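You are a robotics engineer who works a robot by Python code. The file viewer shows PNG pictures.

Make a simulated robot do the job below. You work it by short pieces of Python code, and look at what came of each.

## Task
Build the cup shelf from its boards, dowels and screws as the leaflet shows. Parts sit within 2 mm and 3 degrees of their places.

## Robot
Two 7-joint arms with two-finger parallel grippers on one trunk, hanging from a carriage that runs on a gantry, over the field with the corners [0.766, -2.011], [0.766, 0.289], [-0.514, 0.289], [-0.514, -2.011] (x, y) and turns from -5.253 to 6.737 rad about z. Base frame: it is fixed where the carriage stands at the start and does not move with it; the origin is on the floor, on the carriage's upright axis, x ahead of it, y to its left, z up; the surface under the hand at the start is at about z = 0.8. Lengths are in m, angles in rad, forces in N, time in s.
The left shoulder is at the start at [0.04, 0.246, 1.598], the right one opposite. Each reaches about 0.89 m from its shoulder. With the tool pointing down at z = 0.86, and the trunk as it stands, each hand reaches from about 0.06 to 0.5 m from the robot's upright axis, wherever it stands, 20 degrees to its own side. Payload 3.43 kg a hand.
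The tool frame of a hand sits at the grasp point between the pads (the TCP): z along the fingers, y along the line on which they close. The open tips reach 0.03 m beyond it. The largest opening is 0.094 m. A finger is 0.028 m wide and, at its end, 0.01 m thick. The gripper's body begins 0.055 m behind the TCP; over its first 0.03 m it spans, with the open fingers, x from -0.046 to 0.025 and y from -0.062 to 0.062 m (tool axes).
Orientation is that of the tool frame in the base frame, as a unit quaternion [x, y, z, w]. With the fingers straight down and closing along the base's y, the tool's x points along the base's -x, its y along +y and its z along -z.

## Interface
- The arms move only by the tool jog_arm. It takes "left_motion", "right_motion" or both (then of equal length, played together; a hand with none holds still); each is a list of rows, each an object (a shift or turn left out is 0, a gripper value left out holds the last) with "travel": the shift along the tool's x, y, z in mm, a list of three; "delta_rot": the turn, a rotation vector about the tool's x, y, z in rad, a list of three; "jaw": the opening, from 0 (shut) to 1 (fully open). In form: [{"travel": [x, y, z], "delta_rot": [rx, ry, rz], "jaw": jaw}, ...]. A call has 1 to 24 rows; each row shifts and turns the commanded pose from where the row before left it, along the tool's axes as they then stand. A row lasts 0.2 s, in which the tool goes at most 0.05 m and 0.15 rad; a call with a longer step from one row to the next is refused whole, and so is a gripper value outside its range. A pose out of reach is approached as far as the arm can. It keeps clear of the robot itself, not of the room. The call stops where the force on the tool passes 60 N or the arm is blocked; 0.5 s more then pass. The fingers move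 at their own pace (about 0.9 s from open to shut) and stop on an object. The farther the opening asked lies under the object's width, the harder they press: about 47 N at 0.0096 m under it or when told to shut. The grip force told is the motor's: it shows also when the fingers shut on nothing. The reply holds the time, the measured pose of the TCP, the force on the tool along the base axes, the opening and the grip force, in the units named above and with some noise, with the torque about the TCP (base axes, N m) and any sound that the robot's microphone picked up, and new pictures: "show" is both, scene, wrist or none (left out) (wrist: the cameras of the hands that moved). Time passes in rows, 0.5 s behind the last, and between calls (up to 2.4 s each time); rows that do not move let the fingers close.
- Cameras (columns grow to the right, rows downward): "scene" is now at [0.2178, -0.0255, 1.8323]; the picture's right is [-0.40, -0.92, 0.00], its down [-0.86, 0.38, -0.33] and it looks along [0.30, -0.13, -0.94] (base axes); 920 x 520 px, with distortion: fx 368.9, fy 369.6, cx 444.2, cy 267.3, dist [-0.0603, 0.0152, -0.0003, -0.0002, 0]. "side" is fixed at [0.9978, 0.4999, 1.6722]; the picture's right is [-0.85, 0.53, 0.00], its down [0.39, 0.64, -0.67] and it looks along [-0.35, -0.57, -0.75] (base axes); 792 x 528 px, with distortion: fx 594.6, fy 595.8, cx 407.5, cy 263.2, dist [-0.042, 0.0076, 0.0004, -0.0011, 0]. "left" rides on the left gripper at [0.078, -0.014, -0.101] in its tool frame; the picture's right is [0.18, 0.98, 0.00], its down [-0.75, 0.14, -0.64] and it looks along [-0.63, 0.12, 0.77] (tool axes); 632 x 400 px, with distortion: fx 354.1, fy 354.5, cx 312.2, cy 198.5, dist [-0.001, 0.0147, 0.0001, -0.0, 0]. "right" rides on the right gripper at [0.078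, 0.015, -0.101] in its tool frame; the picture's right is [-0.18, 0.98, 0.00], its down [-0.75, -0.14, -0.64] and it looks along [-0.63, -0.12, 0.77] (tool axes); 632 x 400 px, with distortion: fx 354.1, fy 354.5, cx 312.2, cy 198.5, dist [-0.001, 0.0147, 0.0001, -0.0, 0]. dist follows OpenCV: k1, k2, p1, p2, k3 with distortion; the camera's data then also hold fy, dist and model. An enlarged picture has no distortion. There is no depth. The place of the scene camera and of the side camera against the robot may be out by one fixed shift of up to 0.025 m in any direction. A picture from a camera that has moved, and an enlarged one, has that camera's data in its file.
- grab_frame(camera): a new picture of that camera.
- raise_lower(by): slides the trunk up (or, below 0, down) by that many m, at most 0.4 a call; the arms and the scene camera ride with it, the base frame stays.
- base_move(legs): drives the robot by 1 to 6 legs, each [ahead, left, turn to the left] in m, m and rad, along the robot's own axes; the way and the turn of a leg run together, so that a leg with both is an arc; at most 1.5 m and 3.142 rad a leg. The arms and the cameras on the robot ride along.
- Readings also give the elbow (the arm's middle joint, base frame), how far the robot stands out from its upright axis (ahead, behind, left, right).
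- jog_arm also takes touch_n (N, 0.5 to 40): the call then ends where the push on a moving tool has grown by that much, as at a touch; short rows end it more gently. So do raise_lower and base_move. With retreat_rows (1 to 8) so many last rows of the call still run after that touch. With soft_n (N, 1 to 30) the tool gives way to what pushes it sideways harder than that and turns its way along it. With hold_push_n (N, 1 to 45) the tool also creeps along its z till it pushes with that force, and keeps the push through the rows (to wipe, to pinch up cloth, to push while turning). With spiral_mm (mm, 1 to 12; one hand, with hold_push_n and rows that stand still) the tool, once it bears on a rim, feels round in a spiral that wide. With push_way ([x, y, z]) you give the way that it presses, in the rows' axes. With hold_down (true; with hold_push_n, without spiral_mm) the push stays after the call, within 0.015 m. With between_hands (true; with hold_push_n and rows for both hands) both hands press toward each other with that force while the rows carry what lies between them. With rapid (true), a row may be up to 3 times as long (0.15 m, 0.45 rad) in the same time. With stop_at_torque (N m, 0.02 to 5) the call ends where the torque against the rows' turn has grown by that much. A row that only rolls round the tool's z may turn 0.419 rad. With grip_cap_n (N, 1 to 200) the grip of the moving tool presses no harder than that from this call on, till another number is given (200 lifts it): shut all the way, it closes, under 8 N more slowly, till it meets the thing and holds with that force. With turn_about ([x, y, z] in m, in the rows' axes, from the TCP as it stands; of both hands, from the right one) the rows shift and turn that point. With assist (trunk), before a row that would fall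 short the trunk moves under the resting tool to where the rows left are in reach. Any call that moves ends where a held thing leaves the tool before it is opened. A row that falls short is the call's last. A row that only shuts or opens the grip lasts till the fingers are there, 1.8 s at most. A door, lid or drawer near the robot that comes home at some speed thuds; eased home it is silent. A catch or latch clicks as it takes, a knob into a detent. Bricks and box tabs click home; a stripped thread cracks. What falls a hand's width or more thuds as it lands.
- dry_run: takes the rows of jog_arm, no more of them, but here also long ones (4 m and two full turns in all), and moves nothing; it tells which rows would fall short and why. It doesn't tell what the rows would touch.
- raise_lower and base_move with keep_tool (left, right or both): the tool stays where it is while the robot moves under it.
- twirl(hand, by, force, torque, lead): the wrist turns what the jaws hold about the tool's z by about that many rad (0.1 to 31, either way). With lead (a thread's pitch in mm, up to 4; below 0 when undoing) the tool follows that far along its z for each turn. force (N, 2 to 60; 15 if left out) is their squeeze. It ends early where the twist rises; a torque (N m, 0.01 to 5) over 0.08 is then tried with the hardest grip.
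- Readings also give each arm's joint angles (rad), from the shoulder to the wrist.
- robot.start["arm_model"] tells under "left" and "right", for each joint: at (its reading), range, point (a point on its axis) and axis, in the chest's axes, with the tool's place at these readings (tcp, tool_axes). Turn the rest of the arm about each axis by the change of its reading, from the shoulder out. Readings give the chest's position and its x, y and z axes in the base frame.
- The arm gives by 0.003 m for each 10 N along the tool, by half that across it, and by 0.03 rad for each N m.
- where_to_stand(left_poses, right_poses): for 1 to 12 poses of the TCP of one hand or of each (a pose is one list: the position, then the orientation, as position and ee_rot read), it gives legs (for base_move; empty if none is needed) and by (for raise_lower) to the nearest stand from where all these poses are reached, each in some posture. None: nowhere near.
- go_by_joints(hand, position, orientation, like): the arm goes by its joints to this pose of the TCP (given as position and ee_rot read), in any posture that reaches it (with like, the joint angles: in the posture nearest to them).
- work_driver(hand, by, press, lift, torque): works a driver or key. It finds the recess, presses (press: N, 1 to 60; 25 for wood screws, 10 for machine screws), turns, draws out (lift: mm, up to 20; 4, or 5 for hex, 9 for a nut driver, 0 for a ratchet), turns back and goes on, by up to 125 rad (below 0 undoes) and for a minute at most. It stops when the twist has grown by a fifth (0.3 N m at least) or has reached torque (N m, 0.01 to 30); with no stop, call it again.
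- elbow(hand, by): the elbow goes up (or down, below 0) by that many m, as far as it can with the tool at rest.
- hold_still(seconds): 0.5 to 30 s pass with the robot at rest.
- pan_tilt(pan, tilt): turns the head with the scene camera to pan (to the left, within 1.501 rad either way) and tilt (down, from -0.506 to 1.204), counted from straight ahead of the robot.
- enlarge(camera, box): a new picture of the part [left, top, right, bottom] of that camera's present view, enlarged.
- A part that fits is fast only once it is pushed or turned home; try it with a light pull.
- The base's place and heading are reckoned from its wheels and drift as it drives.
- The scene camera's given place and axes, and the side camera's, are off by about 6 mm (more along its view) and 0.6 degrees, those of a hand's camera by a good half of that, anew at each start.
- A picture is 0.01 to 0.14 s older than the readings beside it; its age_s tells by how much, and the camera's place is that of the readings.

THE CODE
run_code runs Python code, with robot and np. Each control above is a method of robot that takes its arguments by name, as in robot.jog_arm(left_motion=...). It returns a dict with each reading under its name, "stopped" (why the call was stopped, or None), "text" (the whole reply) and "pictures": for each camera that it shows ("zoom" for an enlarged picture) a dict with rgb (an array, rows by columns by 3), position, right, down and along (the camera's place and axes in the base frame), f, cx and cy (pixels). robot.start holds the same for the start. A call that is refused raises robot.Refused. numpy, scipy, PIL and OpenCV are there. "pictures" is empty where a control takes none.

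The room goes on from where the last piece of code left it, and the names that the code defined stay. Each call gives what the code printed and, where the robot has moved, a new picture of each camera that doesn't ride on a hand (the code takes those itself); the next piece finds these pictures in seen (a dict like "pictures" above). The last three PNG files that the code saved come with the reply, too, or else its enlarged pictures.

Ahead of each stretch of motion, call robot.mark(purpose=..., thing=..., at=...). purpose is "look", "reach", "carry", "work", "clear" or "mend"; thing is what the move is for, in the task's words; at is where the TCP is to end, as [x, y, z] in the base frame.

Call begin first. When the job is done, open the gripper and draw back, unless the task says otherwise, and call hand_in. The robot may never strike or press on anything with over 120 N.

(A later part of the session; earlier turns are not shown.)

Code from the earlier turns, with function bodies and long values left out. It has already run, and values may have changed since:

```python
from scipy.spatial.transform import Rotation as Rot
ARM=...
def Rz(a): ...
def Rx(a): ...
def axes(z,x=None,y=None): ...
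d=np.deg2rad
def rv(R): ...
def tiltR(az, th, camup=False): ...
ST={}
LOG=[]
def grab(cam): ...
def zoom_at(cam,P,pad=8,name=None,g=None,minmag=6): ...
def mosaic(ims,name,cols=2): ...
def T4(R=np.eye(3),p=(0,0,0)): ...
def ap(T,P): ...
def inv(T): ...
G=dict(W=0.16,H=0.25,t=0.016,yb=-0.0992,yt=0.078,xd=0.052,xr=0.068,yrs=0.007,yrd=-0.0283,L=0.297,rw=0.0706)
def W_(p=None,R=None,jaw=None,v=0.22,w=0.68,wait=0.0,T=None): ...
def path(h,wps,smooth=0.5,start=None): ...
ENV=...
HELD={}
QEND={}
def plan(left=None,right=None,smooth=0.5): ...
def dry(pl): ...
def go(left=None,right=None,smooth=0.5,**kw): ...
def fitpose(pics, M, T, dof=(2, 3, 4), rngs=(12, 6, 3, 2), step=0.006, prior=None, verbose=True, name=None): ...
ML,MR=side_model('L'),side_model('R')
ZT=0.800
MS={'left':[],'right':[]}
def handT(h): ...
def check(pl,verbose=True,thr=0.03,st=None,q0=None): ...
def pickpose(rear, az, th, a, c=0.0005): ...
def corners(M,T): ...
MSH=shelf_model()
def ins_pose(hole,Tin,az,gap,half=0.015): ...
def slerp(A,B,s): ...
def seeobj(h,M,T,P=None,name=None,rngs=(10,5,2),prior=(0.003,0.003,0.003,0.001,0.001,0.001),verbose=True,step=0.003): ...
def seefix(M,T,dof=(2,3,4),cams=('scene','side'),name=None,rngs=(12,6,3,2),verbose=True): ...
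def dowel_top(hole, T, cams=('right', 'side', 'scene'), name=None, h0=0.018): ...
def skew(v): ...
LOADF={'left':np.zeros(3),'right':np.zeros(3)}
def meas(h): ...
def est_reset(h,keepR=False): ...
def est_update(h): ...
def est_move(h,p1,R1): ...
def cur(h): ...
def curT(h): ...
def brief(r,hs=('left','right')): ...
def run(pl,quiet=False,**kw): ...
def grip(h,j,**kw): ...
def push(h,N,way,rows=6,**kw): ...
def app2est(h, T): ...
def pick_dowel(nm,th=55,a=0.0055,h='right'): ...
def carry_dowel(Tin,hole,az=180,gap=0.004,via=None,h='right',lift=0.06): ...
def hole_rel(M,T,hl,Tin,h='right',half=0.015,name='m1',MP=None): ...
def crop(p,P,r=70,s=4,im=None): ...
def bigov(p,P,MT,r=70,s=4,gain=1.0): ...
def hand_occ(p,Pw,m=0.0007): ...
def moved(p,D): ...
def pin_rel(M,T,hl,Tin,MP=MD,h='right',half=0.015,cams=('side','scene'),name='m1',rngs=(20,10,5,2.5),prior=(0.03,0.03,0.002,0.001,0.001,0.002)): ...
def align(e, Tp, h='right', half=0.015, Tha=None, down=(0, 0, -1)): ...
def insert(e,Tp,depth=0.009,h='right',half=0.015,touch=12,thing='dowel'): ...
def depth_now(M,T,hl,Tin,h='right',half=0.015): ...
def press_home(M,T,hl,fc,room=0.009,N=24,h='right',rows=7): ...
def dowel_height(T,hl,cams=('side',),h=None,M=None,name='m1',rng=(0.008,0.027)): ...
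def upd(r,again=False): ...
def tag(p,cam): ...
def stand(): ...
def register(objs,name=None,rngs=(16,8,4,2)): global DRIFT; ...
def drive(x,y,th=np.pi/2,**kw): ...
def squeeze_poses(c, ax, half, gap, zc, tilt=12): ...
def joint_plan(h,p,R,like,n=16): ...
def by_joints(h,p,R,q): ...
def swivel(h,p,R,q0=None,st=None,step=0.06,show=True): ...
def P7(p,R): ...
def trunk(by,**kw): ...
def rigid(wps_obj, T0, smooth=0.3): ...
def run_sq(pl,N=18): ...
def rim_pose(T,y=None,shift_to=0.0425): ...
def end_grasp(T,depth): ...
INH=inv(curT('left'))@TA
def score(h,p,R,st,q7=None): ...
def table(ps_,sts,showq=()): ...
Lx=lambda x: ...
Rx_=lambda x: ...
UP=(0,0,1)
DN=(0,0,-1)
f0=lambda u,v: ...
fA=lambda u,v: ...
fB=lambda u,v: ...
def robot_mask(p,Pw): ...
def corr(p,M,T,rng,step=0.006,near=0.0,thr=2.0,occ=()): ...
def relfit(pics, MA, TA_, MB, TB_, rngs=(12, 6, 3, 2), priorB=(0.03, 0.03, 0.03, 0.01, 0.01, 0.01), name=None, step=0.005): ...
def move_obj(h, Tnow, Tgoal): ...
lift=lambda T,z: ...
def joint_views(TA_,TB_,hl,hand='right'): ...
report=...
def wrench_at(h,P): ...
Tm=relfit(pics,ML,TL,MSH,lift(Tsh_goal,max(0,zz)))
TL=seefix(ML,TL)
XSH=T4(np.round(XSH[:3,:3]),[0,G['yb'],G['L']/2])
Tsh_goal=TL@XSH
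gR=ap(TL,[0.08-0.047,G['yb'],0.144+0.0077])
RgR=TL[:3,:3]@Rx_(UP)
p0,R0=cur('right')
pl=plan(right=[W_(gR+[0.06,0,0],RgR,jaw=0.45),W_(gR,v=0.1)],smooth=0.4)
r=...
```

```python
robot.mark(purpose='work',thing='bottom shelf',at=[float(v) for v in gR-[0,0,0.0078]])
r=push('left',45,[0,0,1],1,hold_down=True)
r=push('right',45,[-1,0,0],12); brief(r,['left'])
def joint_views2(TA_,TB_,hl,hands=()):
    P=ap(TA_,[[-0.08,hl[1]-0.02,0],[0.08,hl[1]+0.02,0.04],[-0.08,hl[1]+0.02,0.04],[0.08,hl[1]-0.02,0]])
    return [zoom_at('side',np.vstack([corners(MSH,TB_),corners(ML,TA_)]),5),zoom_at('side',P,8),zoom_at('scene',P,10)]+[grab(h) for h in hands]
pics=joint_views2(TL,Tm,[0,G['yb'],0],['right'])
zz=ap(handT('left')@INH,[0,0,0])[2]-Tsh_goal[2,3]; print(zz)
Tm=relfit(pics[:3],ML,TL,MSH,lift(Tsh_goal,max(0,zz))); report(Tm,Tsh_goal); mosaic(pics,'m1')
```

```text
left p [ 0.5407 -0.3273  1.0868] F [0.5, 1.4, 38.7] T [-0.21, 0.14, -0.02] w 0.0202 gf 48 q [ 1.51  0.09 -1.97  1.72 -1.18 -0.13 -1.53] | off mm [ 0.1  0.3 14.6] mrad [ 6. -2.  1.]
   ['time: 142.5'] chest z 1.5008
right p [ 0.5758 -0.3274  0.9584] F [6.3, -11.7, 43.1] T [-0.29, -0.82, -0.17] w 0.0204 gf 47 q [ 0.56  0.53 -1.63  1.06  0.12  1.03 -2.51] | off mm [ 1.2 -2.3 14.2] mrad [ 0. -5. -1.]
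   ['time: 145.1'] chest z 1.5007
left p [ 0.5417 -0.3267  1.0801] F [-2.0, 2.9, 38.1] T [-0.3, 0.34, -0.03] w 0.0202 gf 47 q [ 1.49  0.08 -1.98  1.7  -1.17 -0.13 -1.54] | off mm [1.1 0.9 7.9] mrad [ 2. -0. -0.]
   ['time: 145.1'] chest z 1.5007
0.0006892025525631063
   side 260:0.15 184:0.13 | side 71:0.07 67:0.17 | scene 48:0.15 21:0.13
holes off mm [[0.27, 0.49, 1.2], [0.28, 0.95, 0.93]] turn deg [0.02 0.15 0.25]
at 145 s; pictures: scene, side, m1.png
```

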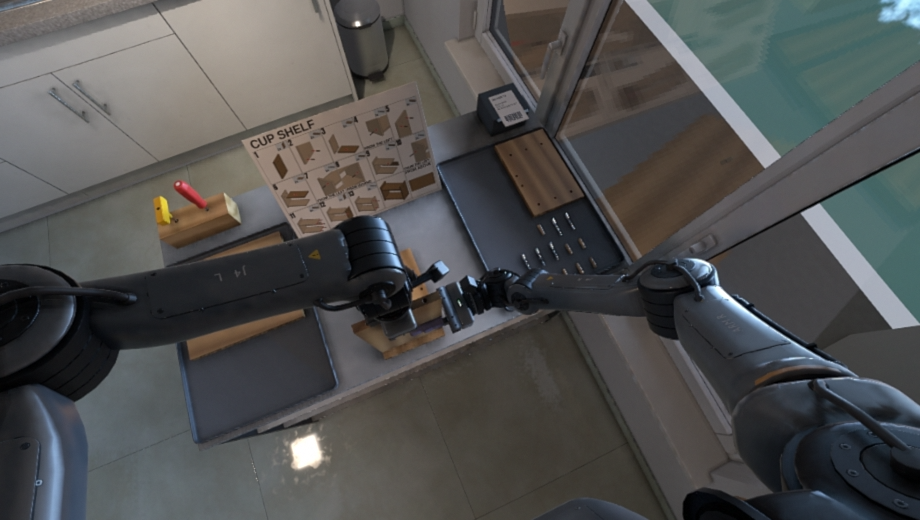

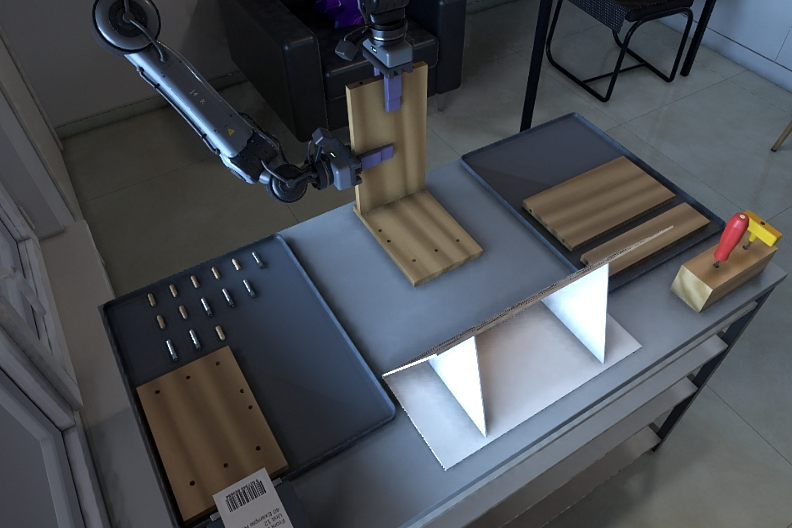

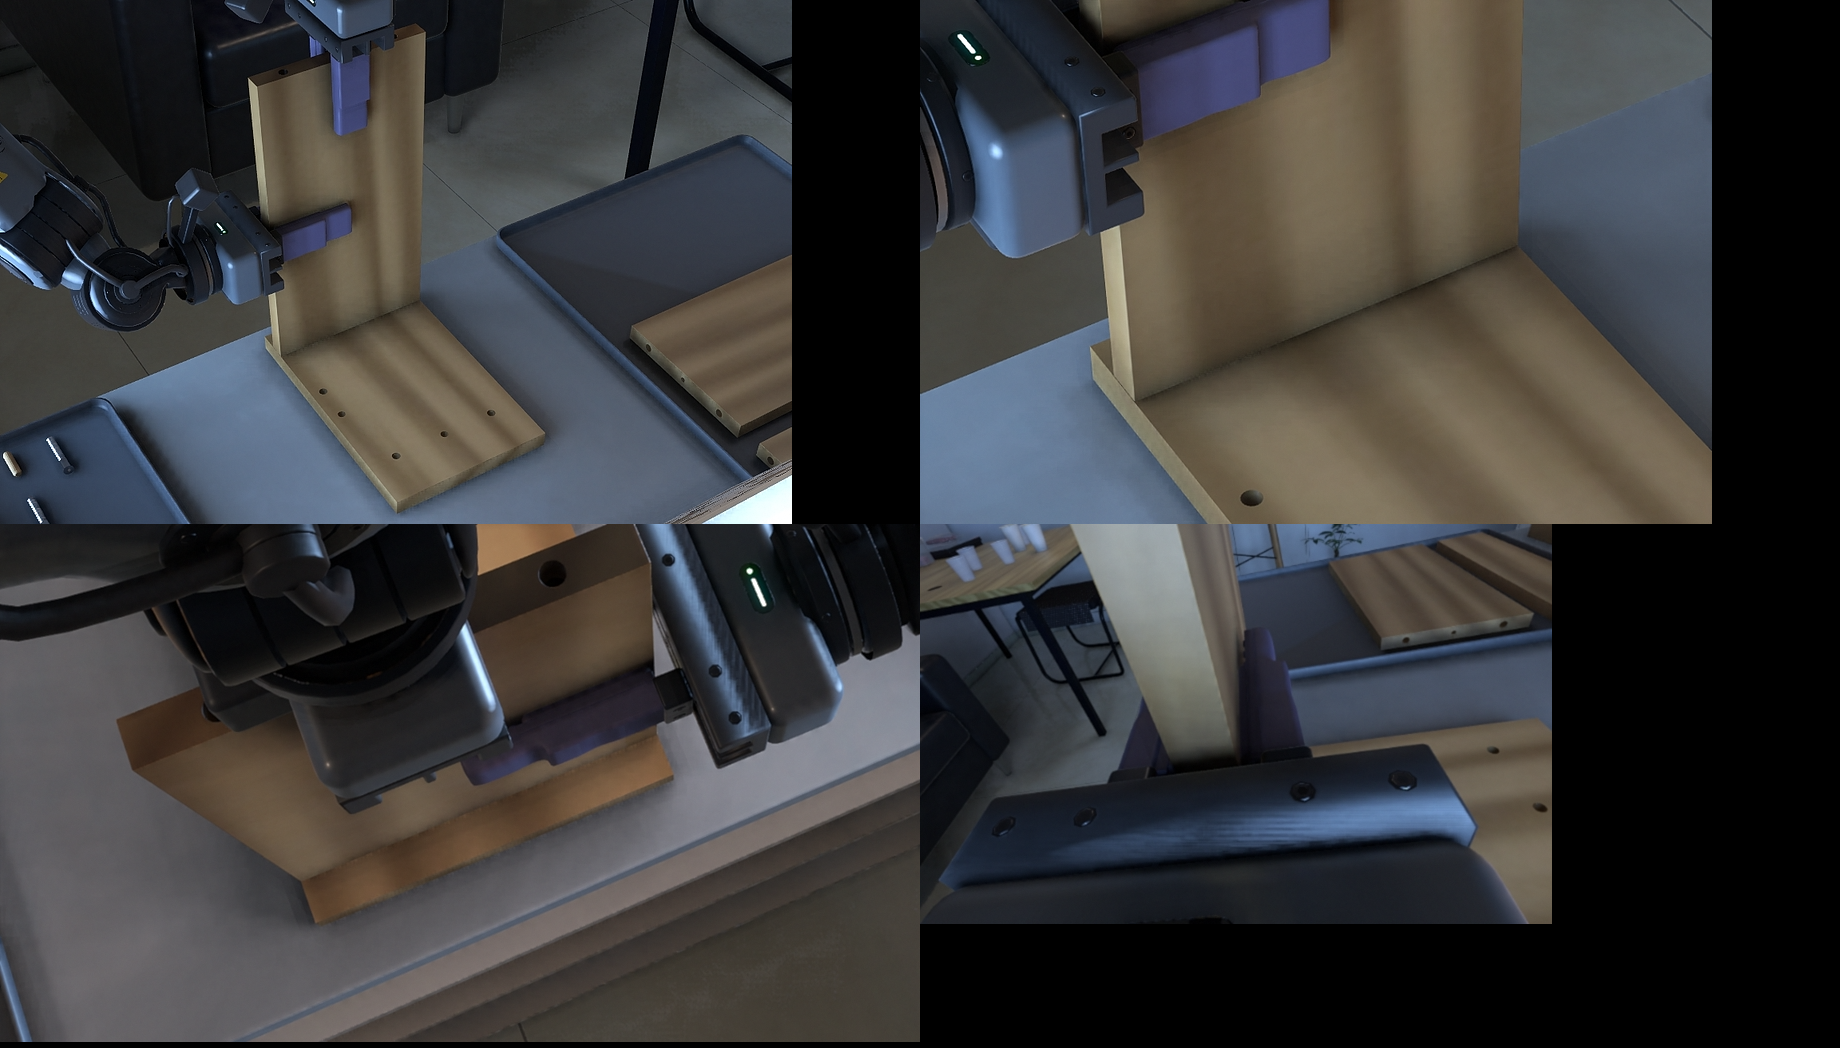

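```python
ims=[]
for P in ([0.08,G['yb']+0.008,0],[-0.08,G['yb']+0.008,0]):
    p=zoom_at('side',ap(TL,[P]),5); ims.append(np.clip(crop(p,ap(TL,[P]),110,3)*1.6,0,255).astype(np.uint8))
P=[0.08,G['yb']-0.008,0]; p=zoom_at('scene',ap(TL,[P]),5); ims.append(np.clip(crop(p,ap(TL,[P]),110,3)*1.6,0,255).astype(np.uint8))
mosaic(ims,'m1',3)
# constrained: only height and lean free
def gapfit(pics,TA_,X,M=MSH,g0=0.001):
    Tg=TA_@X; return fitpose(pics,M,lift(Tg,g0),dof=(0,1,5),rngs=(4,2))[2,3]-Tg[2,3]
TL=seefix(ML,TL); print(gapfit(pics[:2],TL,XSH))
```

```text
scene 36 pts, median |e| 0.32 px
   side 258 pts, median |e| 0.12 px
  pose [ 0.5434 -0.2277  0.816 ] euler zyx deg [-0.69  0.    0.  ]
   side 159 pts, median |e| 0.31 px
   side 54 pts, median |e| 0.13 px
  pose [ 0.5422 -0.3269  0.9648] euler zyx deg [  -0.69    0.11 -179.99]
0.0003400951526173479
at 145 s; pictures: m1.png
```

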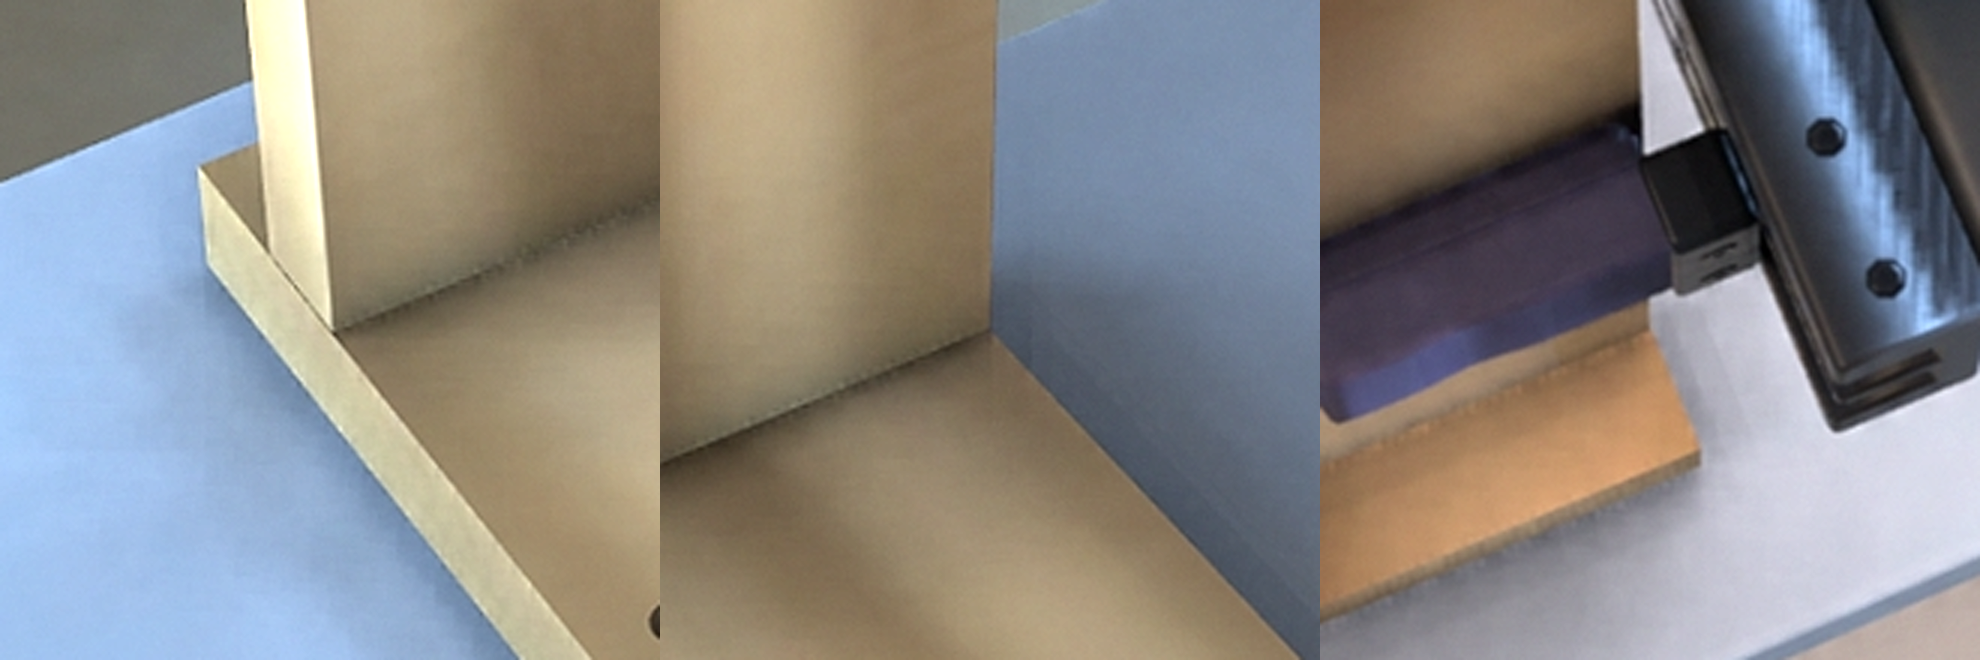

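```python
Tsh_goal=TL@XSH
SCR={'s1':(0.853,-0.323),'s2':(0.895,-0.263),'s3':(0.937,-0.263),'s4':(0.979,-0.263),'s5':(1.021,-0.203),'s6':(1.063,-0.203)}
def screw_pick(c,th,a=0.010): return pickpose((c[0],c[1]+0.025),d(-90),d(th),a,0.0)
import time; t0=time.time()
xI,yI=0.54,-0.22
for th in (15,25):
    print('theta',th)
    ps_=[('right',)+screw_pick(SCR['s6'],th),('right',)+screw_pick(SCR['s4'],th),('left',[xI-0.046,yI,0.953],Lx(DN)),('right',[xI+0.025,yI,1.165],tiltR(d(180),d(90-th))),('right',[xI+0.025,yI-0.015,1.165],tiltR(d(150),d(90-th))),('right',[xI+0.04,yI,1.04],Rx_(DN))]
    table(ps_,[(0.53,-0.70,1.5),(0.53,-0.6,1.45),(0.6,-0.6,1.45),(0.6,-0.6,1.40),(0.66,-0.58,1.45),(0.55,-0.52,1.45)])
print(time.time()-t0)
```

```text
theta 15
(0.53, -0.7, 1.5) [-0.62  0.46  0.22  0.91  0.58  0.73]
(0.53, -0.6, 1.45) [0.62 0.52 0.82 0.5  0.22 0.94]
(0.6, -0.6, 1.45) [0.52 0.53 0.93 0.53 0.27 0.88]
(0.6, -0.6, 1.4) [0.46 0.45 1.04 0.44 0.17 0.81]
(0.66, -0.58, 1.45) [0.52 0.51 0.88 0.54 0.3  0.76]
(0.55, -0.52, 1.45) [0.56 0.56 0.96 0.29 0.07 0.75]
theta 25
(0.53, -0.7, 1.5) [-0.92 -0.23  0.22  0.84  0.55  0.73]
(0.53, -0.6, 1.45) [0.47 0.4  0.82 0.44 0.17 0.94]
(0.6, -0.6, 1.45) [0.49 0.4  0.93 0.48 0.24 0.88]
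(0.6, -0.6, 1.4) [0.3  0.34 1.04 0.4  0.15 0.81]
(0.66, -0.58, 1.45) [0.37 0.42 0.88 0.5  0.27 0.76]
(0.55, -0.52, 1.45) [ 0.4   0.44  0.96  0.23 -0.06  0.75]
7.149609088897705
at 145 s; pictures: none, as the robot has not moved
```

```python
t0=time.time()
print(ARM['left']['rng'].round(2).tolist())
Rk=axes((0,0,-1),x=(-1,0,0))
def relsc(h,a,l,dz,R): return score(h,[a,l,1.5-dz],R,[0,0,0,1.5])[0]
for dz in (0.25,0.33,0.52,0.62):
    print('dz',dz,'  left=',[-0.1,0.05,0.2,0.35,0.5,0.65])
    for a in (0.25,0.35,0.45,0.55,0.62):
        print('  ahead',a,np.round([relsc('left',a,l,dz,Rk) for l in (-0.1,0.05,0.2,0.35,0.5,0.65)],2))
print(time.time()-t0)
```

```text
[[-1.15, 2.97], [-0.4, 2.57], [-2.57, 2.57], [0.03, 2.51], [-1.47, 1.47], [-2.01, 2.01], [-3.0, 3.0]]
dz 0.25   left= [-0.1, 0.05, 0.2, 0.35, 0.5, 0.65]
  ahead 0.25 [-1.   -1.   -0.62 -0.32  0.22  0.45]
  ahead 0.35 [-0.71 -0.62 -0.13  0.13  0.42  0.48]
  ahead 0.45 [-0.12 -0.07  0.17  0.19  0.1   0.38]
  ahead 0.55 [-0.13  0.23  0.33  0.24  0.19  0.23]
  ahead 0.62 [-0.27  0.15  0.3   0.24  0.18 -0.08]
dz 0.33   left= [-0.1, 0.05, 0.2, 0.35, 0.5, 0.65]
  ahead 0.25 [-0.54 -0.58 -0.36 -0.05  0.3   0.59]
  ahead 0.35 [-0.41 -0.45  0.03  0.22  0.52  0.6 ]
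  ahead 0.45 [0.03 0.05 0.22 0.31 0.27 0.23]
  ahead 0.55 [-0.07  0.25  0.37  0.34  0.31  0.41]
  ahead 0.62 [-0.35  0.14  0.35  0.3   0.27 -0.22]
dz 0.52   left= [-0.1, 0.05, 0.2, 0.35, 0.5, 0.65]
  ahead 0.25 [0.18 0.35 0.4  0.47 0.68 0.78]
  ahead 0.35 [0.09 0.3  0.38 0.55 0.61 0.64]
  ahead 0.45 [-0.02  0.31  0.45  0.54  0.41  0.65]
  ahead 0.55 [-0.15  0.21  0.47  0.49  0.62 -0.36]
  ahead 0.62 [-0.67  0.01  0.3   0.45 -0.13 -0.82]
dz 0.62   left= [-0.1, 0.05, 0.2, 0.35, 0.5, 0.65]
  ahead 0.25 [0.17 0.5  0.64 0.77 0.9  0.93]
  ahead 0.35 [0.06 0.45 0.59 0.73 0.79 0.68]
  ahead 0.45 [-0.12  0.33  0.6   0.64  0.7  -0.19]
  ahead 0.55 [-0.89  0.03  0.36  0.48 -0.13 -0.86]
  ahead 0.62 [-1.   -0.48 -0.22 -0.28 -0.65 -1.  ]
9.130910634994507
at 145 s; pictures: none, as the robot has not moved
```

```python
HELD.pop('left',None)
for k in ('dow1',): ENV.pop(k,None)
def envbox(M,T): return (T,np.array(M['boxes'][0][0]),np.array(M['boxes'][0][1]))
ENV['sideL']=envbox(ML,TL); ENV['shA']=envbox(MSH,TL@XSH)
gL=ap(TL,[-0.044,G['yb'],0.1424]); RgL=TL[:3,:3]@Lx(UP)
pL,RL=meas('left'); y=gL[1]
wpsL=[W_(pL+[-0.02,0,0.025],slerp(RL,RgL,0.1),jaw=0.5),W_([0.468,y,1.12],slerp(RL,RgL,0.5)),W_([0.45,y,1.04],slerp(RL,RgL,0.9)),W_(gL+[-0.025,0,0.015],RgL),W_(gL,v=0.1)]
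plL=plan(left=wpsL,smooth=0.5); check(plL); dry(plL)
qL=QEND['left'].copy(); qR=np.array(ST['right_joint angles'])
def rigid_from(Ts,T0,wps,smooth=0.4):
    pts=path('left',wps,smooth,start=(T0[:3,3],T0[:3,:3])); pl={}
    for h,Th in Ts.items():
        X=inv(T0)@Th; pl[h]=[((T4(R,p)@X)[:3,3],(T4(R,p)@X)[:3,:3],None) for p,R,j in pts]
    return pl,[T4(R,p) for p,R,j in pts]
Ts={'left':T4(RgL,gL),'right':T4(RgR,meas('right')[0])}
T0=T4(np.eye(3),ap(TL,[0,G['yb'],0.1424]))
Rf=lambda a: Rx(d(-a))
for (x1,y1,z1) in ((0.53,-0.27,1.09),(0.50,-0.25,1.09),(0.48,-0.25,1.05)):
    c0=T0[:3,3]
    wps=[W_(c0+[0,0,0.03],Rf(0),v=0.1),W_(c0+[0,0.01,0.10],Rf(15)),W_(c0+[0,0.02,0.145],Rf(50)),W_([(x1+c0[0])/2,y1-0.02,1.09],Rf(100)),W_([x1,y1,z1-0.04],Rf(180))]
    pl,TT=rigid_from(Ts,T0,wps); check(pl,q0={'left':qL,'right':qR},thr=-1)
    PA=ap(inv(T0),np.vstack([corners(ML,TL),corners(MSH,TL@XSH)])); print('  lowest',np.round([ap(T,PA)[:,2].min()-0.8 for T in TT],3))
```

```text
left 17 rows, margin 0.32 (j5@0), short 0.000, q [ 0.6   0.49 -1.71  1.03  0.22  1.03 -2.42] elbow [ 0.15 -0.49  1.24]
  near: ['left fing-shA 12mm@0', 'L/R fing-fing 16mm@16', 'left body-shA 19mm@16']
dry: every row is in reach
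left 27 rows, margin 0.59 (j7@0), short 0.000, q [ 0.48  0.56 -1.02  1.23 -0.7   0.83  0.23] elbow [ 0.12 -0.51  1.24]
right 27 rows, margin 0.50 (j7@0), short 0.000, q [ 0.48  0.5  -0.95  1.17 -0.86  0.81  0.12] elbow [ 0.91 -0.5   1.23]
  near: []
  lowest [0.005 0.019 0.032 0.04  0.039 0.031 0.026 0.025 0.026 0.026 0.028 0.034 0.045 0.061 0.079 0.1   0.124 0.15  0.179 0.16  0.144 0.129 0.117 0.107 0.1   0.096
 0.095]
left 27 rows, margin 0.59 (j7@0), short 0.000, q [ 0.54  0.57 -1.04  1.14 -0.75  0.92  0.2 ] elbow [ 0.12 -0.49  1.25]
right 27 rows, margin 0.50 (j7@0), short 0.000, q [ 0.53  0.41 -0.95  1.06 -0.88  0.8   0.1 ] elbow [ 0.88 -0.48  1.23]
  near: []
  lowest [0.005 0.019 0.032 0.04  0.039 0.031 0.026 0.025 0.026 0.026 0.028 0.034 0.045 0.061 0.079 0.1   0.124 0.15  0.179 0.16  0.144 0.129 0.117 0.107 0.1   0.096
 0.095]
left 27 rows, margin 0.59 (j7@0), short 0.000, q [ 0.6   0.51 -1.17  0.91 -0.76  1.07  0.1 ] elbow [ 0.14 -0.48  1.25]
right 27 rows, margin 0.50 (j7@0), short 0.000, q [ 0.6   0.29 -1.07  0.8  -0.86  0.91  0.01] elbow [ 0.84 -0.46  1.23]
  near: []
  lowest [0.005 0.019 0.032 0.04  0.039 0.031 0.026 0.025 0.026 0.026 0.028 0.034 0.045 0.061 0.079 0.098 0.118 0.141 0.166 0.143 0.124 0.105 0.089 0.075 0.064 0.057
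 0.055]
at 145 s; pictures: scene, side
```

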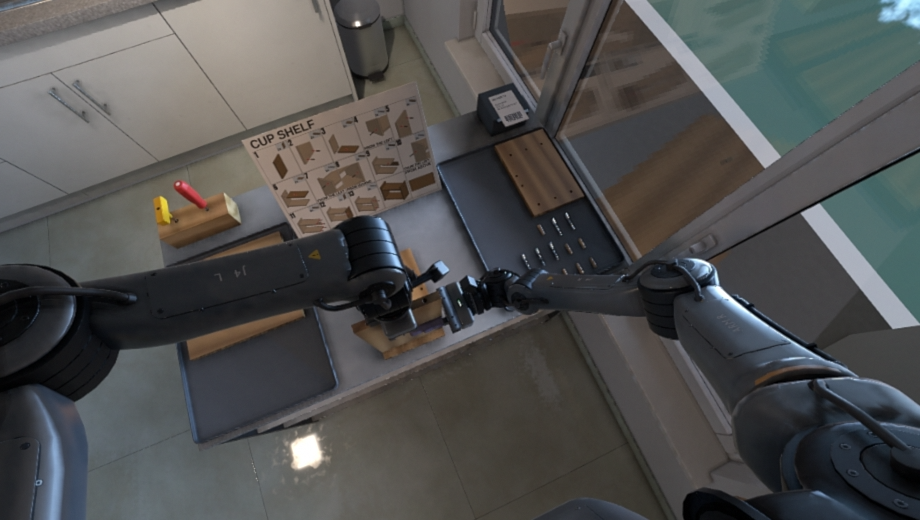

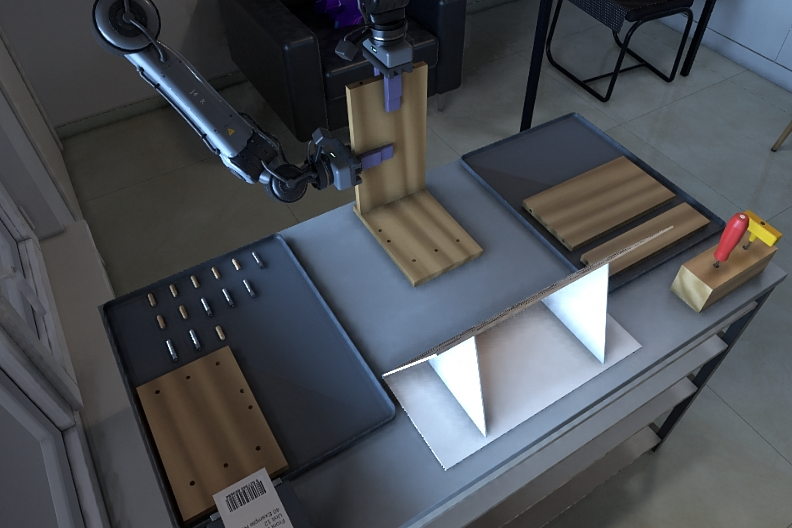

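```python
LOADF['left']=np.zeros(3)
robot.mark(purpose='clear',thing='bottom shelf',at=[float(v) for v in meas('left')[0]])
r=go(left=[W_(cur('left')[0]+[0,0,0.013],v=0.04)],right=[W_(cur('right')[0]+[0,0,0.013],v=0.04)],smooth=0.1)
for h in MS: est_reset(h,True)
```

```text
left p [ 0.5402 -0.3303  1.0803] F [3.4, 4.7, 1.6] T [0.09, -0.12, -0.06] w 0.0202 gf 47 q [ 1.5   0.09 -1.98  1.72 -1.17 -0.14 -1.53] | off mm [-0.4 -2.7 -4.9] mrad [ 8. -2.  2.]
right p [ 0.5741 -0.3304  0.9583] F [-2.2, -3.6, 0.0] T [0.12, 0.15, 0.01] w 0.0204 gf 47 q [ 0.57  0.54 -1.63  1.07  0.12  1.02 -2.51] | off mm [-0.5 -5.3  1. ] mrad [ 3. -5. -1.]
   ['time: 146.1'] chest z 1.5014
at 146 s; pictures: scene, side
```

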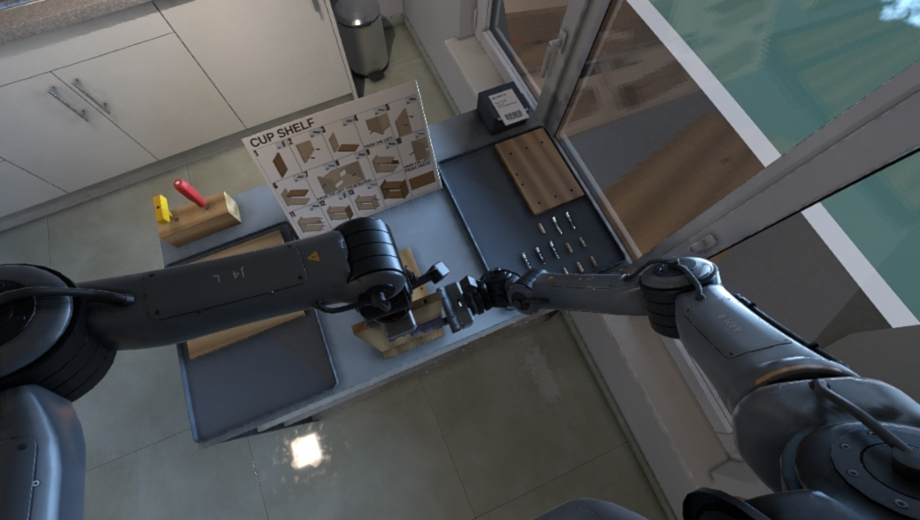

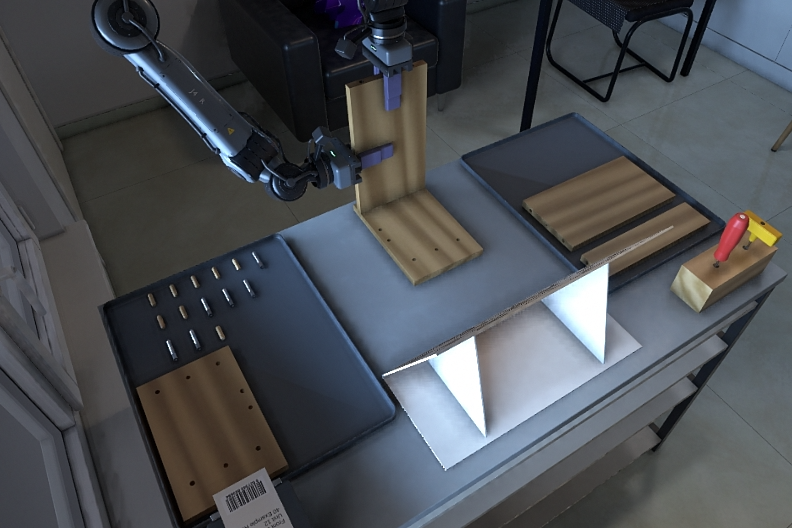

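```python
TL=seefix(ML,TL); ENV['sideL']=envbox(ML,TL); ENV['shA']=envbox(MSH,TL@XSH)
gL=ap(TL,[-0.044,G['yb'],0.1424]); RgL=TL[:3,:3]@Lx(UP); print(gL,cur('right')[0],cur('left')[0])
gL[1]+=0.0005
pL,RL=cur('left'); y=gL[1]
wpsL=[W_(jaw=0.5,wait=0.45),W_(pL+[-0.02,0,0.025],slerp(RL,RgL,0.1)),W_([0.468,y,1.12],slerp(RL,RgL,0.5)),W_([0.45,y,1.04],slerp(RL,RgL,0.9)),W_(gL+[-0.025,0,0.015],RgL),W_(gL,v=0.1)]
plL=plan(left=wpsL,smooth=0.4); check(plL); r=dry(plL); print([j for p,R,j in plL['left']], [np.round(p-pL,3) for p,R,j in plL['left'][:4]])
if 'every row' in r['text']:
    robot.mark(purpose='reach',thing='bottom shelf',at=[float(v) for v in gL]); r=run(plL); brief(r,['right'])
    TL=seefix(ML,TL); print('shelf in left hand',ap(inv(handT('left'))@TL,[-0.044,G['yb'],0.1424]),'right',ap(inv(handT('right'))@TL,[0.033,G['yb'],0.1424]))
    mosaic([grab('left'),grab('right')],'m1')
```

```text
scene 34 pts, median |e| 0.42 px
   side 253 pts, median |e| 0.13 px
  pose [ 0.5419 -0.2297  0.816 ] euler zyx deg [-0.61  0.    0.  ]
[ 0.4968 -0.3284  0.9584] [ 0.5745 -0.3297  0.9583] [ 0.5395 -0.3312  1.0798]
left 18 rows, margin 0.29 (j5@1), short 0.000, q [ 0.59  0.49 -1.7   1.03  0.21  1.03 -2.43] elbow [ 0.15 -0.49  1.24]
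  near: ['left fing-shA 10mm@0', 'L/R fing-fing 18mm@17', 'left body-shA 19mm@17']
dry: every row is in reach
[0.5, 0.5, 0.5, 0.5, 0.5, 0.5, 0.5, 0.5, 0.5, 0.5, 0.5, 0.5, 0.5, 0.5, 0.5, 0.5, 0.5, 0.5] [array([ 0., -0.,  0.]), array([ 0., -0.,  0.]), array([-0.002, -0.   ,  0.003]), array([-0.012,  0.   ,  0.015])]
left p [ 0.4955 -0.3289  0.9549] F [-0.3, -0.6, 0.3] T [-0.02, 0.01, -0.05] w 0.0473 gf 0 q [ 0.6   0.48 -1.73  1.01  0.26  1.03 -2.39] | off mm [-1.3 -1.  -3.5] mrad [-3.  1.  6.]
   ['time: 151.4'] chest z 1.5008
right p [ 0.5754 -0.3289  0.9588] F [2.1, -0.1, 7.6] T [-0.13, -1.16, 0.26] w 0.0204 gf 47 q [ 0.55  0.53 -1.62  1.04  0.13  1.05 -2.5 ] | off mm [0.9 0.8 0.6] mrad [ 0. 15. -6.]
   ['time: 151.4'] chest z 1.5008
   scene 143 pts, median |e| 0.37 px
   side 251 pts, median |e| 0.17 px
  pose [ 0.544  -0.2287  0.816 ] euler zyx deg [-1.05  0.    0.  ]
shelf in left hand [ 0.0037 -0.0011  0.0018] right [-0.0007  0.0006 -0.0002]
at 152 s; pictures: scene, side, m1.png
```

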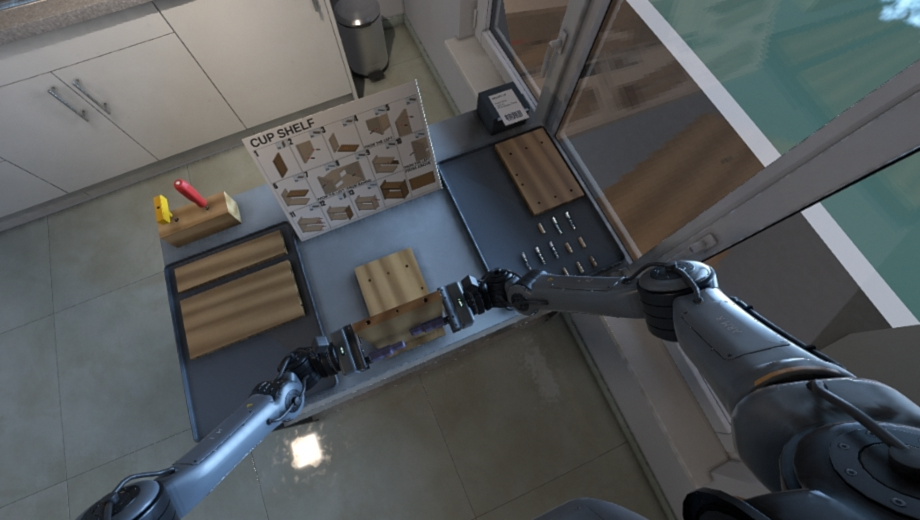

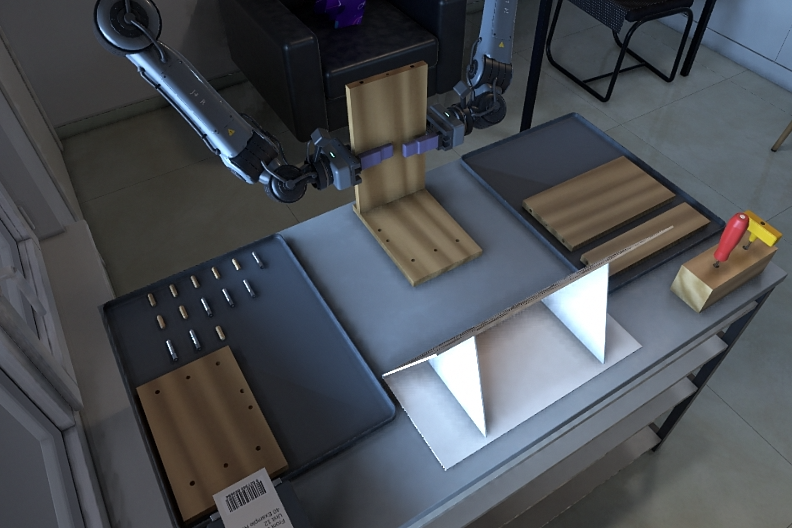

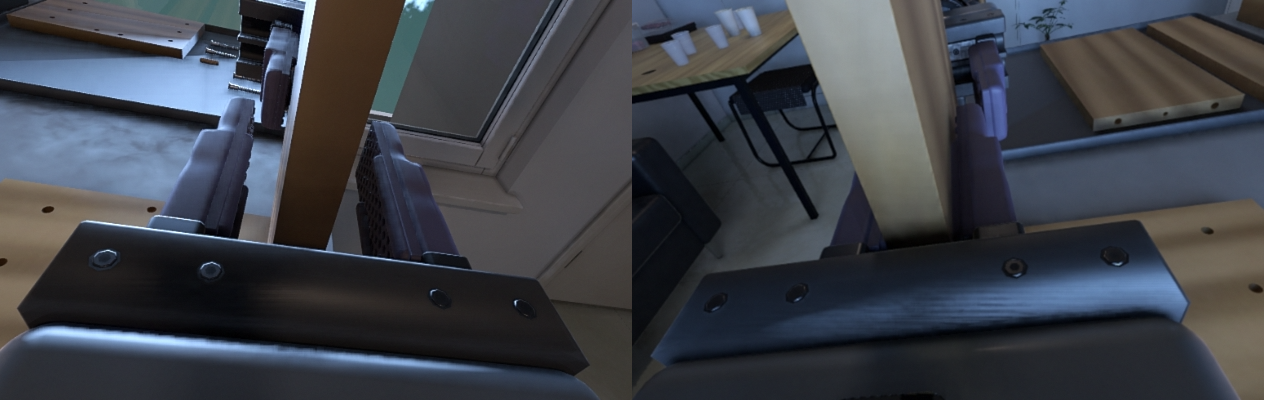

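```python
est_reset('left'); p0,R0=cur('left'); RgL=TL[:3,:3]@Lx(UP)
r=go(left=[W_(p0+[0.001,0.001,0.002],RgL,jaw=0,v=0.02),W_(wait=0.5)],smooth=0.1,grip_cap_n=200); brief(r,['right'])
print(r['text'])
for l in LOG[-7:]: print(l['time'],np.round(l['right_position'],4),np.round(1000*rv(Rot.from_quat(l['right_ee_rot']).as_matrix()@Rx_(UP).T)),l['right_wrist_force'],l['right_wrist_torque'],np.round(l['right_joint angles'],3),l['chest position'][2])
```

```text
left p [ 0.4962 -0.3289  0.9564] F [-1.1, 2.2, 0.8] T [-0.02, 0.21, -0.03] w 0.0203 gf 47 q [ 0.61  0.48 -1.73  1.01  0.25  1.04 -2.4 ] | off mm [-0.4 -1.  -0.5] mrad [ 1.  0. -1.]
   ['time: 152.9'] chest z 1.5007
right p [ 0.5757 -0.3296  0.9591] F [-0.4, 0.0, 0.3] T [0.1, 0.43, -0.08] w 0.0204 gf 47 q [ 0.55  0.53 -1.62  1.05  0.13  1.05 -2.51] | off mm [1.2 0.1 0.8] mrad [-0. 13. -7.]
   ['time: 152.9'] chest z 1.5007
time: 152.9
left_position: [0.4956, -0.3287, 0.9568]
left_ee_rot: [0.707, -0.007, 0.707, 0.006]
left_wrist_force: [-1.1, 2.2, 0.8]
left_mean force: [-0.3, 1.4, 0.08]
left_wrist_torque: [-0.02, 0.21, -0.03]
left_grip_width: 0.0203
left_grip_force: 47.2
left_joint angles: [0.607, 0.48, -1.733, 1.012, 0.253, 1.04, -2.395]
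left_elbow: [0.1527, -0.4861, 1.2388]
right_position: [0.5752, -0.329, 0.9584]
right_ee_rot: [-0.006, -0.703, -0.007, 0.711]
right_wrist_force: [-0.4, 0.0, 0.3]
right_mean force: [0.41, -0.32, 1.23]
right_wrist_torque: [0.1, 0.43, -0.08]
right_grip_width: 0.0204
right_grip_force: 47.2
right_joint angles: [0.553, 0.529, -1.618, 1.049, 0.126, 1.051, -2.506]
right_elbow: [0.9194, -0.5001, 1.2377]
left joints allow a turn about the tool's z of: [1.571, -6.283]
trunk travel left (down, up): [-0.653, 0.128]
robot x, y, heading: [0.5269, -0.7009, 1.569]
stands out: [0.433, 0.094, 0.45, 0.46]
chest position: [0.5277, -0.7021, 1.5007]
chest axes: [[-0.0004, 1.0, 0.0001], [-1.0, -0.0004, 0.0001], [0.0001, -0.0001, 1.0]]
head pan, tilt: [-0.414, 1.237]
141.1 [ 0.5744 -0.3274  0.9673] [ 7.  0. -7.] [0.1, -0.3, 0.1] [0.01, 0.0, 0.01] [ 0.576  0.555 -1.632  1.1    0.108  1.019 -2.51 ] 1.5008
142.1 [ 0.5752 -0.327   0.9669] [  3.   1. -11.] [-0.9, -2.2, 2.5] [0.0, -0.08, 0.01] [ 0.569  0.557 -1.627  1.105  0.112  1.018 -2.508] 1.5008
142.5 [ 0.5752 -0.3269  0.9669] [  3.   3. -11.] [-0.6, -2.7, 2.1] [-0.04, 0.04, 0.04] [ 0.569  0.557 -1.627  1.105  0.112  1.018 -2.508] 1.5008
145.1 [ 0.5755 -0.327   0.958 ] [  3.  -6. -11.] [6.3, -11.7, 43.1] [-0.29, -0.82, -0.17] [ 0.564  0.532 -1.63   1.059  0.117  1.031 -2.508] 1.5007
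146.1 [ 0.5746 -0.3299  0.9577] [  6.  -6. -11.] [-2.2, -3.6, 0.0] [0.12, 0.15, 0.01] [ 0.567  0.539 -1.634  1.073  0.117  1.023 -2.512] 1.5014
151.4 [ 0.5758 -0.3287  0.9585] [  3.  17. -17.] [2.1, -0.1, 7.6] [-0.13, -1.16, 0.26] [ 0.552  0.527 -1.616  1.045  0.126  1.054 -2.505] 1.5008
152.9 [ 0.5752 -0.3292  0.9584] [  1.  11. -18.] [-0.4, 0.0, 0.3] [0.1, 0.43, -0.08] [ 0.553  0.529 -1.618  1.049  0.126  1.051 -2.506] 1.5007
at 153 s; pictures: scene, side
```

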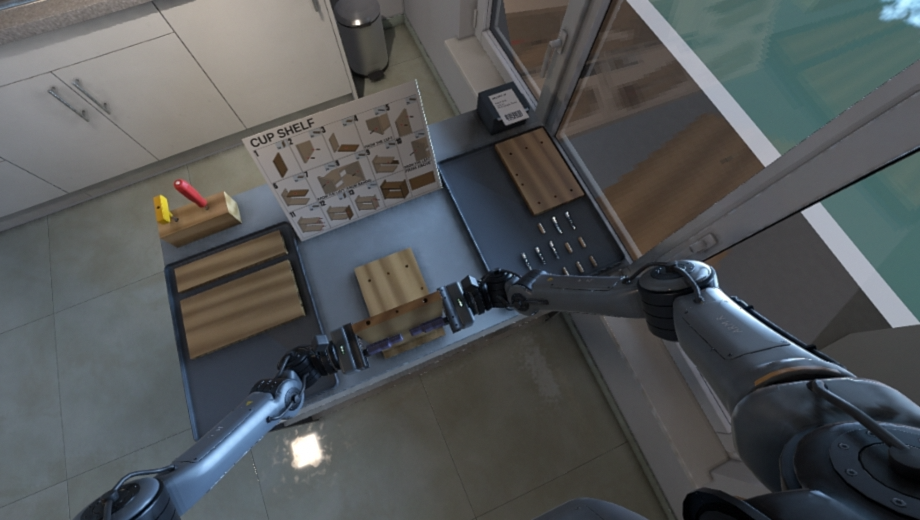

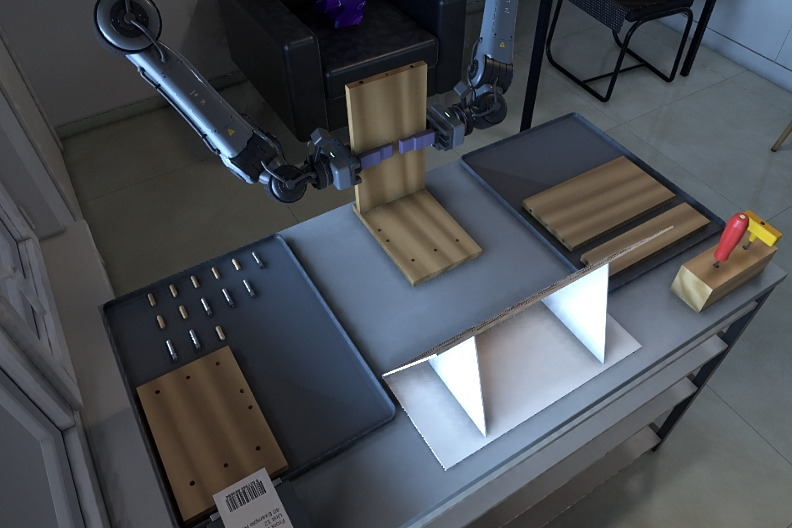

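```python
t0=time.time()
Rkey=axes((0,0,-1),x=(0,-1,0))
for xI,yI in ((0.48,-0.10),(0.50,-0.13)):
    print('L at',xI,yI,'| pick s5, s4, left hold, insert, right hold 1.05')
    ps_=[('right',)+screw_pick(SCR['s5'],20),('right',)+screw_pick(SCR['s4'],20),('left',[xI-0.046,yI,0.955],Lx(DN)),('right',[xI+0.025,yI,1.165],tiltR(d(180),d(70))),('right',[xI+0.04,yI,1.05],Rx_(DN))]
    table(ps_,[(0.55,-0.55,1.5),(0.55,-0.52,1.5),(0.55,-0.55,1.47)])
    print('  key, key lifted, right hold')
    ps_=[('left',[0.073,0.197,0.92],Rkey),('left',[0.073,0.197,1.03],Rkey),('right',[xI+0.04,yI,1.05],Rx_(DN))]
    table(ps_,[(0.45,-0.37,1.5),(0.42,-0.39,1.5),(0.42,-0.35,1.55),(0.48,-0.33,1.53)])
    print('  drive 1.28, 1.22, right hold')
    ps_=[('left',[xI,yI,1.28],Rkey),('left',[xI,yI,1.22],Rkey),('right',[xI+0.04,yI,1.05],Rx_(DN))]
    table(ps_,[(xI+0.12,yI-0.5,1.55),(xI+0.16,yI-0.5,1.55),(xI+0.16,yI-0.48,1.58),(xI+0.16,yI-0.52,1.52)],showq=(0,2))
print(time.time()-t0)
```

```text
L at 0.48 -0.1 | pick s5, s4, left hold, insert, right hold 1.05
(0.55, -0.55, 1.5) [0.59 0.53 0.6  0.81 0.67]
(0.55, -0.52, 1.5) [0.55 0.58 0.71 0.73 0.73]
(0.55, -0.55, 1.47) [0.49 0.52 0.74 0.76 0.73]
  key, key lifted, right hold
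(0.45, -0.37, 1.5) [0.53 0.48 0.82]
(0.42, -0.39, 1.5) [0.46 0.46 0.87]
(0.42, -0.35, 1.55) [0.47 0.5  0.98]
(0.48, -0.33, 1.53) [0.58 0.48 0.87]
  drive 1.28, 1.22, right hold
(0.6, -0.6, 1.55) [0.17 0.22 0.27]
        0 [ 1.86  0.4  -2.    1.69 -1.23  0.23  2.83]
        2 [ 0.74  0.07 -1.58  0.51  0.03  1.12  0.77]
(0.64, -0.6, 1.55) [0.23 0.25 0.09]
        0 [ 1.87  0.5  -2.02  1.73 -1.24  0.22  2.77]
        2 [ 0.74 -0.11 -1.57  0.28 -0.    1.18  0.74]
(0.64, -0.58, 1.58) [ 0.2   0.24 -0.07]
        0 [ 1.8   0.53 -2.    1.79 -1.23  0.13  2.8 ]
        2 [ 0.69 -0.37  1.57  0.22  0.   -1.42 -2.45]
(0.64, -0.62, 1.52) [0.23 0.26 0.19]
        0 [ 1.95  0.46 -2.06  1.66 -1.23  0.31  2.73]
        2 [ 0.8  -0.01 -1.58  0.48  0.02  1.08  0.81]
L at 0.5 -0.13 | pick s5, s4, left hold, insert, right hold 1.05
(0.55, -0.55, 1.5) [0.59 0.53 0.69 0.71 0.77]
(0.55, -0.52, 1.5) [0.55 0.58 0.76 0.63 0.81]
(0.55, -0.55, 1.47) [0.49 0.52 0.79 0.65 0.82]
  key, key lifted, right hold
(0.45, -0.37, 1.5) [0.53 0.48 0.78]
(0.42, -0.39, 1.5) [0.46 0.46 0.82]
(0.42, -0.35, 1.55) [0.47 0.5  0.94]
(0.48, -0.33, 1.53) [0.58 0.48 0.83]
  drive 1.28, 1.22, right hold
(0.62, -0.63, 1.55) [0.17 0.22 0.27]
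        0 [ 1.86  0.4  -2.    1.69 -1.23  0.23  2.83]
        2 [ 0.74  0.07 -1.58  0.51  0.03  1.12  0.77]
(0.66, -0.63, 1.55) [0.23 0.25 0.09]
        0 [ 1.87  0.5  -2.02  1.73 -1.24  0.22  2.77]
        2 [ 0.74 -0.11 -1.57  0.28 -0.    1.18  0.74]
(0.66, -0.61, 1.58) [ 0.2   0.24 -0.07]
        0 [ 1.8   0.53 -2.    1.79 -1.23  0.13  2.8 ]
        2 [ 0.69 -0.37  1.57  0.22  0.   -1.42 -2.45]
(0.66, -0.65, 1.52) [0.23 0.26 0.19]
        0 [ 1.95  0.46 -2.06  1.66 -1.23  0.31  2.73]
        2 [ 0.8  -0.01 -1.58  0.48  0.02  1.08  0.81]
8.585920095443726
at 153 s; pictures: none, as the robot has not moved
```

```python
TL=seefix(ML,TL)
est_reset('right',True)
ASM={'sideL':(ML,np.eye(4)),'shA':(MSH,XSH)}
def asm_corners(T): return np.vstack([corners(M,T@X) for M,X in ASM.values()])
def asm_env(T):
    for k,(M,X) in ASM.items(): ENV[k]=envbox(M,T@X)
def asm_unenv():
    for k in ASM: ENV.pop(k,None)
T0=TL@T4(np.eye(3),[0,G['yb'],0.1424]); c0=T0[:3,3]; XA=inv(T0)@TL
INA={h:inv(curT(h))@TL for h in MS}
zI=ZT+G['L']-0.1424
wps=[W_(c0+[0,0,0.03],T0[:3,:3],v=0.1),W_(c0+[-0.005,0.005,0.10],Rf(15)),W_(c0+[-0.015,0.01,0.14],Rf(50)),W_([0.505,-0.305,1.07],Rf(100)),W_([0.4765,-0.29,zI+0.025],Rf(180))]
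pl,TT=rigid_from({h:curT(h) for h in MS},T0,wps); asm_unenv(); check(pl,thr=0.025); r=dry(pl)
print('lowest',np.round([asm_corners(T@XA)[:,2].min()-0.8 for T in TT],3), 'ymin',np.round([asm_corners(T@XA)[:,1].min() for T in TT],2)[-8:])
if 'every row' in r['text']:
    robot.mark(purpose='carry',thing='left side with bottom shelf',at=[float(v) for v in pl['right'][-1][0]])
    k=9; r=run({h:pl[h][:k] for h in pl})
    ok=not r['stopped'] and all(np.linalg.norm(ST[h+'_wrist_force'])<22 for h in MS)
    if ok: r=run({h:pl[h][k:] for h in pl})
```

```text
scene 168 pts, median |e| 0.36 px
   side 262 pts, median |e| 0.13 px
  pose [ 0.5437 -0.2292  0.816 ] euler zyx deg [-1.01  0.    0.  ]
left 27 rows, margin 0.62 (j7@0), short 0.000, q [ 0.54  0.53 -1.23  0.93 -0.68  1.1   0.09] elbow [ 0.13 -0.49  1.24]
right 27 rows, margin 0.50 (j7@0), short 0.000, q [ 0.5   0.3  -1.07  0.85 -0.81  0.89 -0.03] elbow [ 0.85 -0.49  1.22]
  near: ['L/R fing-fing 19mm@2']
dry: every row is in reach
lowest [0.005 0.019 0.032 0.04  0.039 0.03  0.024 0.021 0.022 0.02  0.02  0.024 0.032 0.046 0.062 0.079 0.098 0.119 0.143 0.119 0.099 0.079 0.062 0.047 0.035 0.027
 0.025] ymin [-0.57 -0.57 -0.57 -0.56 -0.55 -0.54 -0.52 -0.51]
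left p [ 0.4815 -0.3202  1.0934] F [1.5, -1.6, -4.3] T [0.13, 0.23, -0.06] w 0.0203 gf 47 q [ 0.69  0.81 -1.54  1.6  -0.04  0.78 -1.61] | off mm [-0.1 -0.5 -0.6] mrad [ 2.  4. -6.]
right p [ 0.5601 -0.3185  1.0963] F [-1.2, 1.6, -5.8] T [0.07, -0.3, -0.04] w 0.0204 gf 47 q [ 0.61  0.78 -1.4   1.6  -0.17  0.74 -1.68] | off mm [-0.7 -0.2  0.7] mrad [-1. -9. -5.]
   ['time: 155.2'] chest z 1.5007
left p [ 0.432  -0.29    0.9812] F [2.7, 1.2, -2.0] T [0.28, -0.07, -0.1] w 0.0203 gf 47 q [ 0.56  0.52 -1.25  0.91 -0.69  1.13  0.08] | off mm [ 0.9 -0.3  0.1] mrad [  6. -10. -10.]
right p [ 0.5122 -0.2904  0.9786] F [-2.6, -1.8, -8.0] T [0.18, -0.08, 0.21] w 0.0204 gf 48 q [ 0.5   0.31 -1.09  0.87 -0.76  0.9   0.01] | off mm [ 1.9 -1.1 -0.3] mrad [ 2.  1. -2.]
   ['time: 159.3'] chest z 1.5008
at 159 s; pictures: scene, side, 668_zoom.png, 670_zoom.png
```

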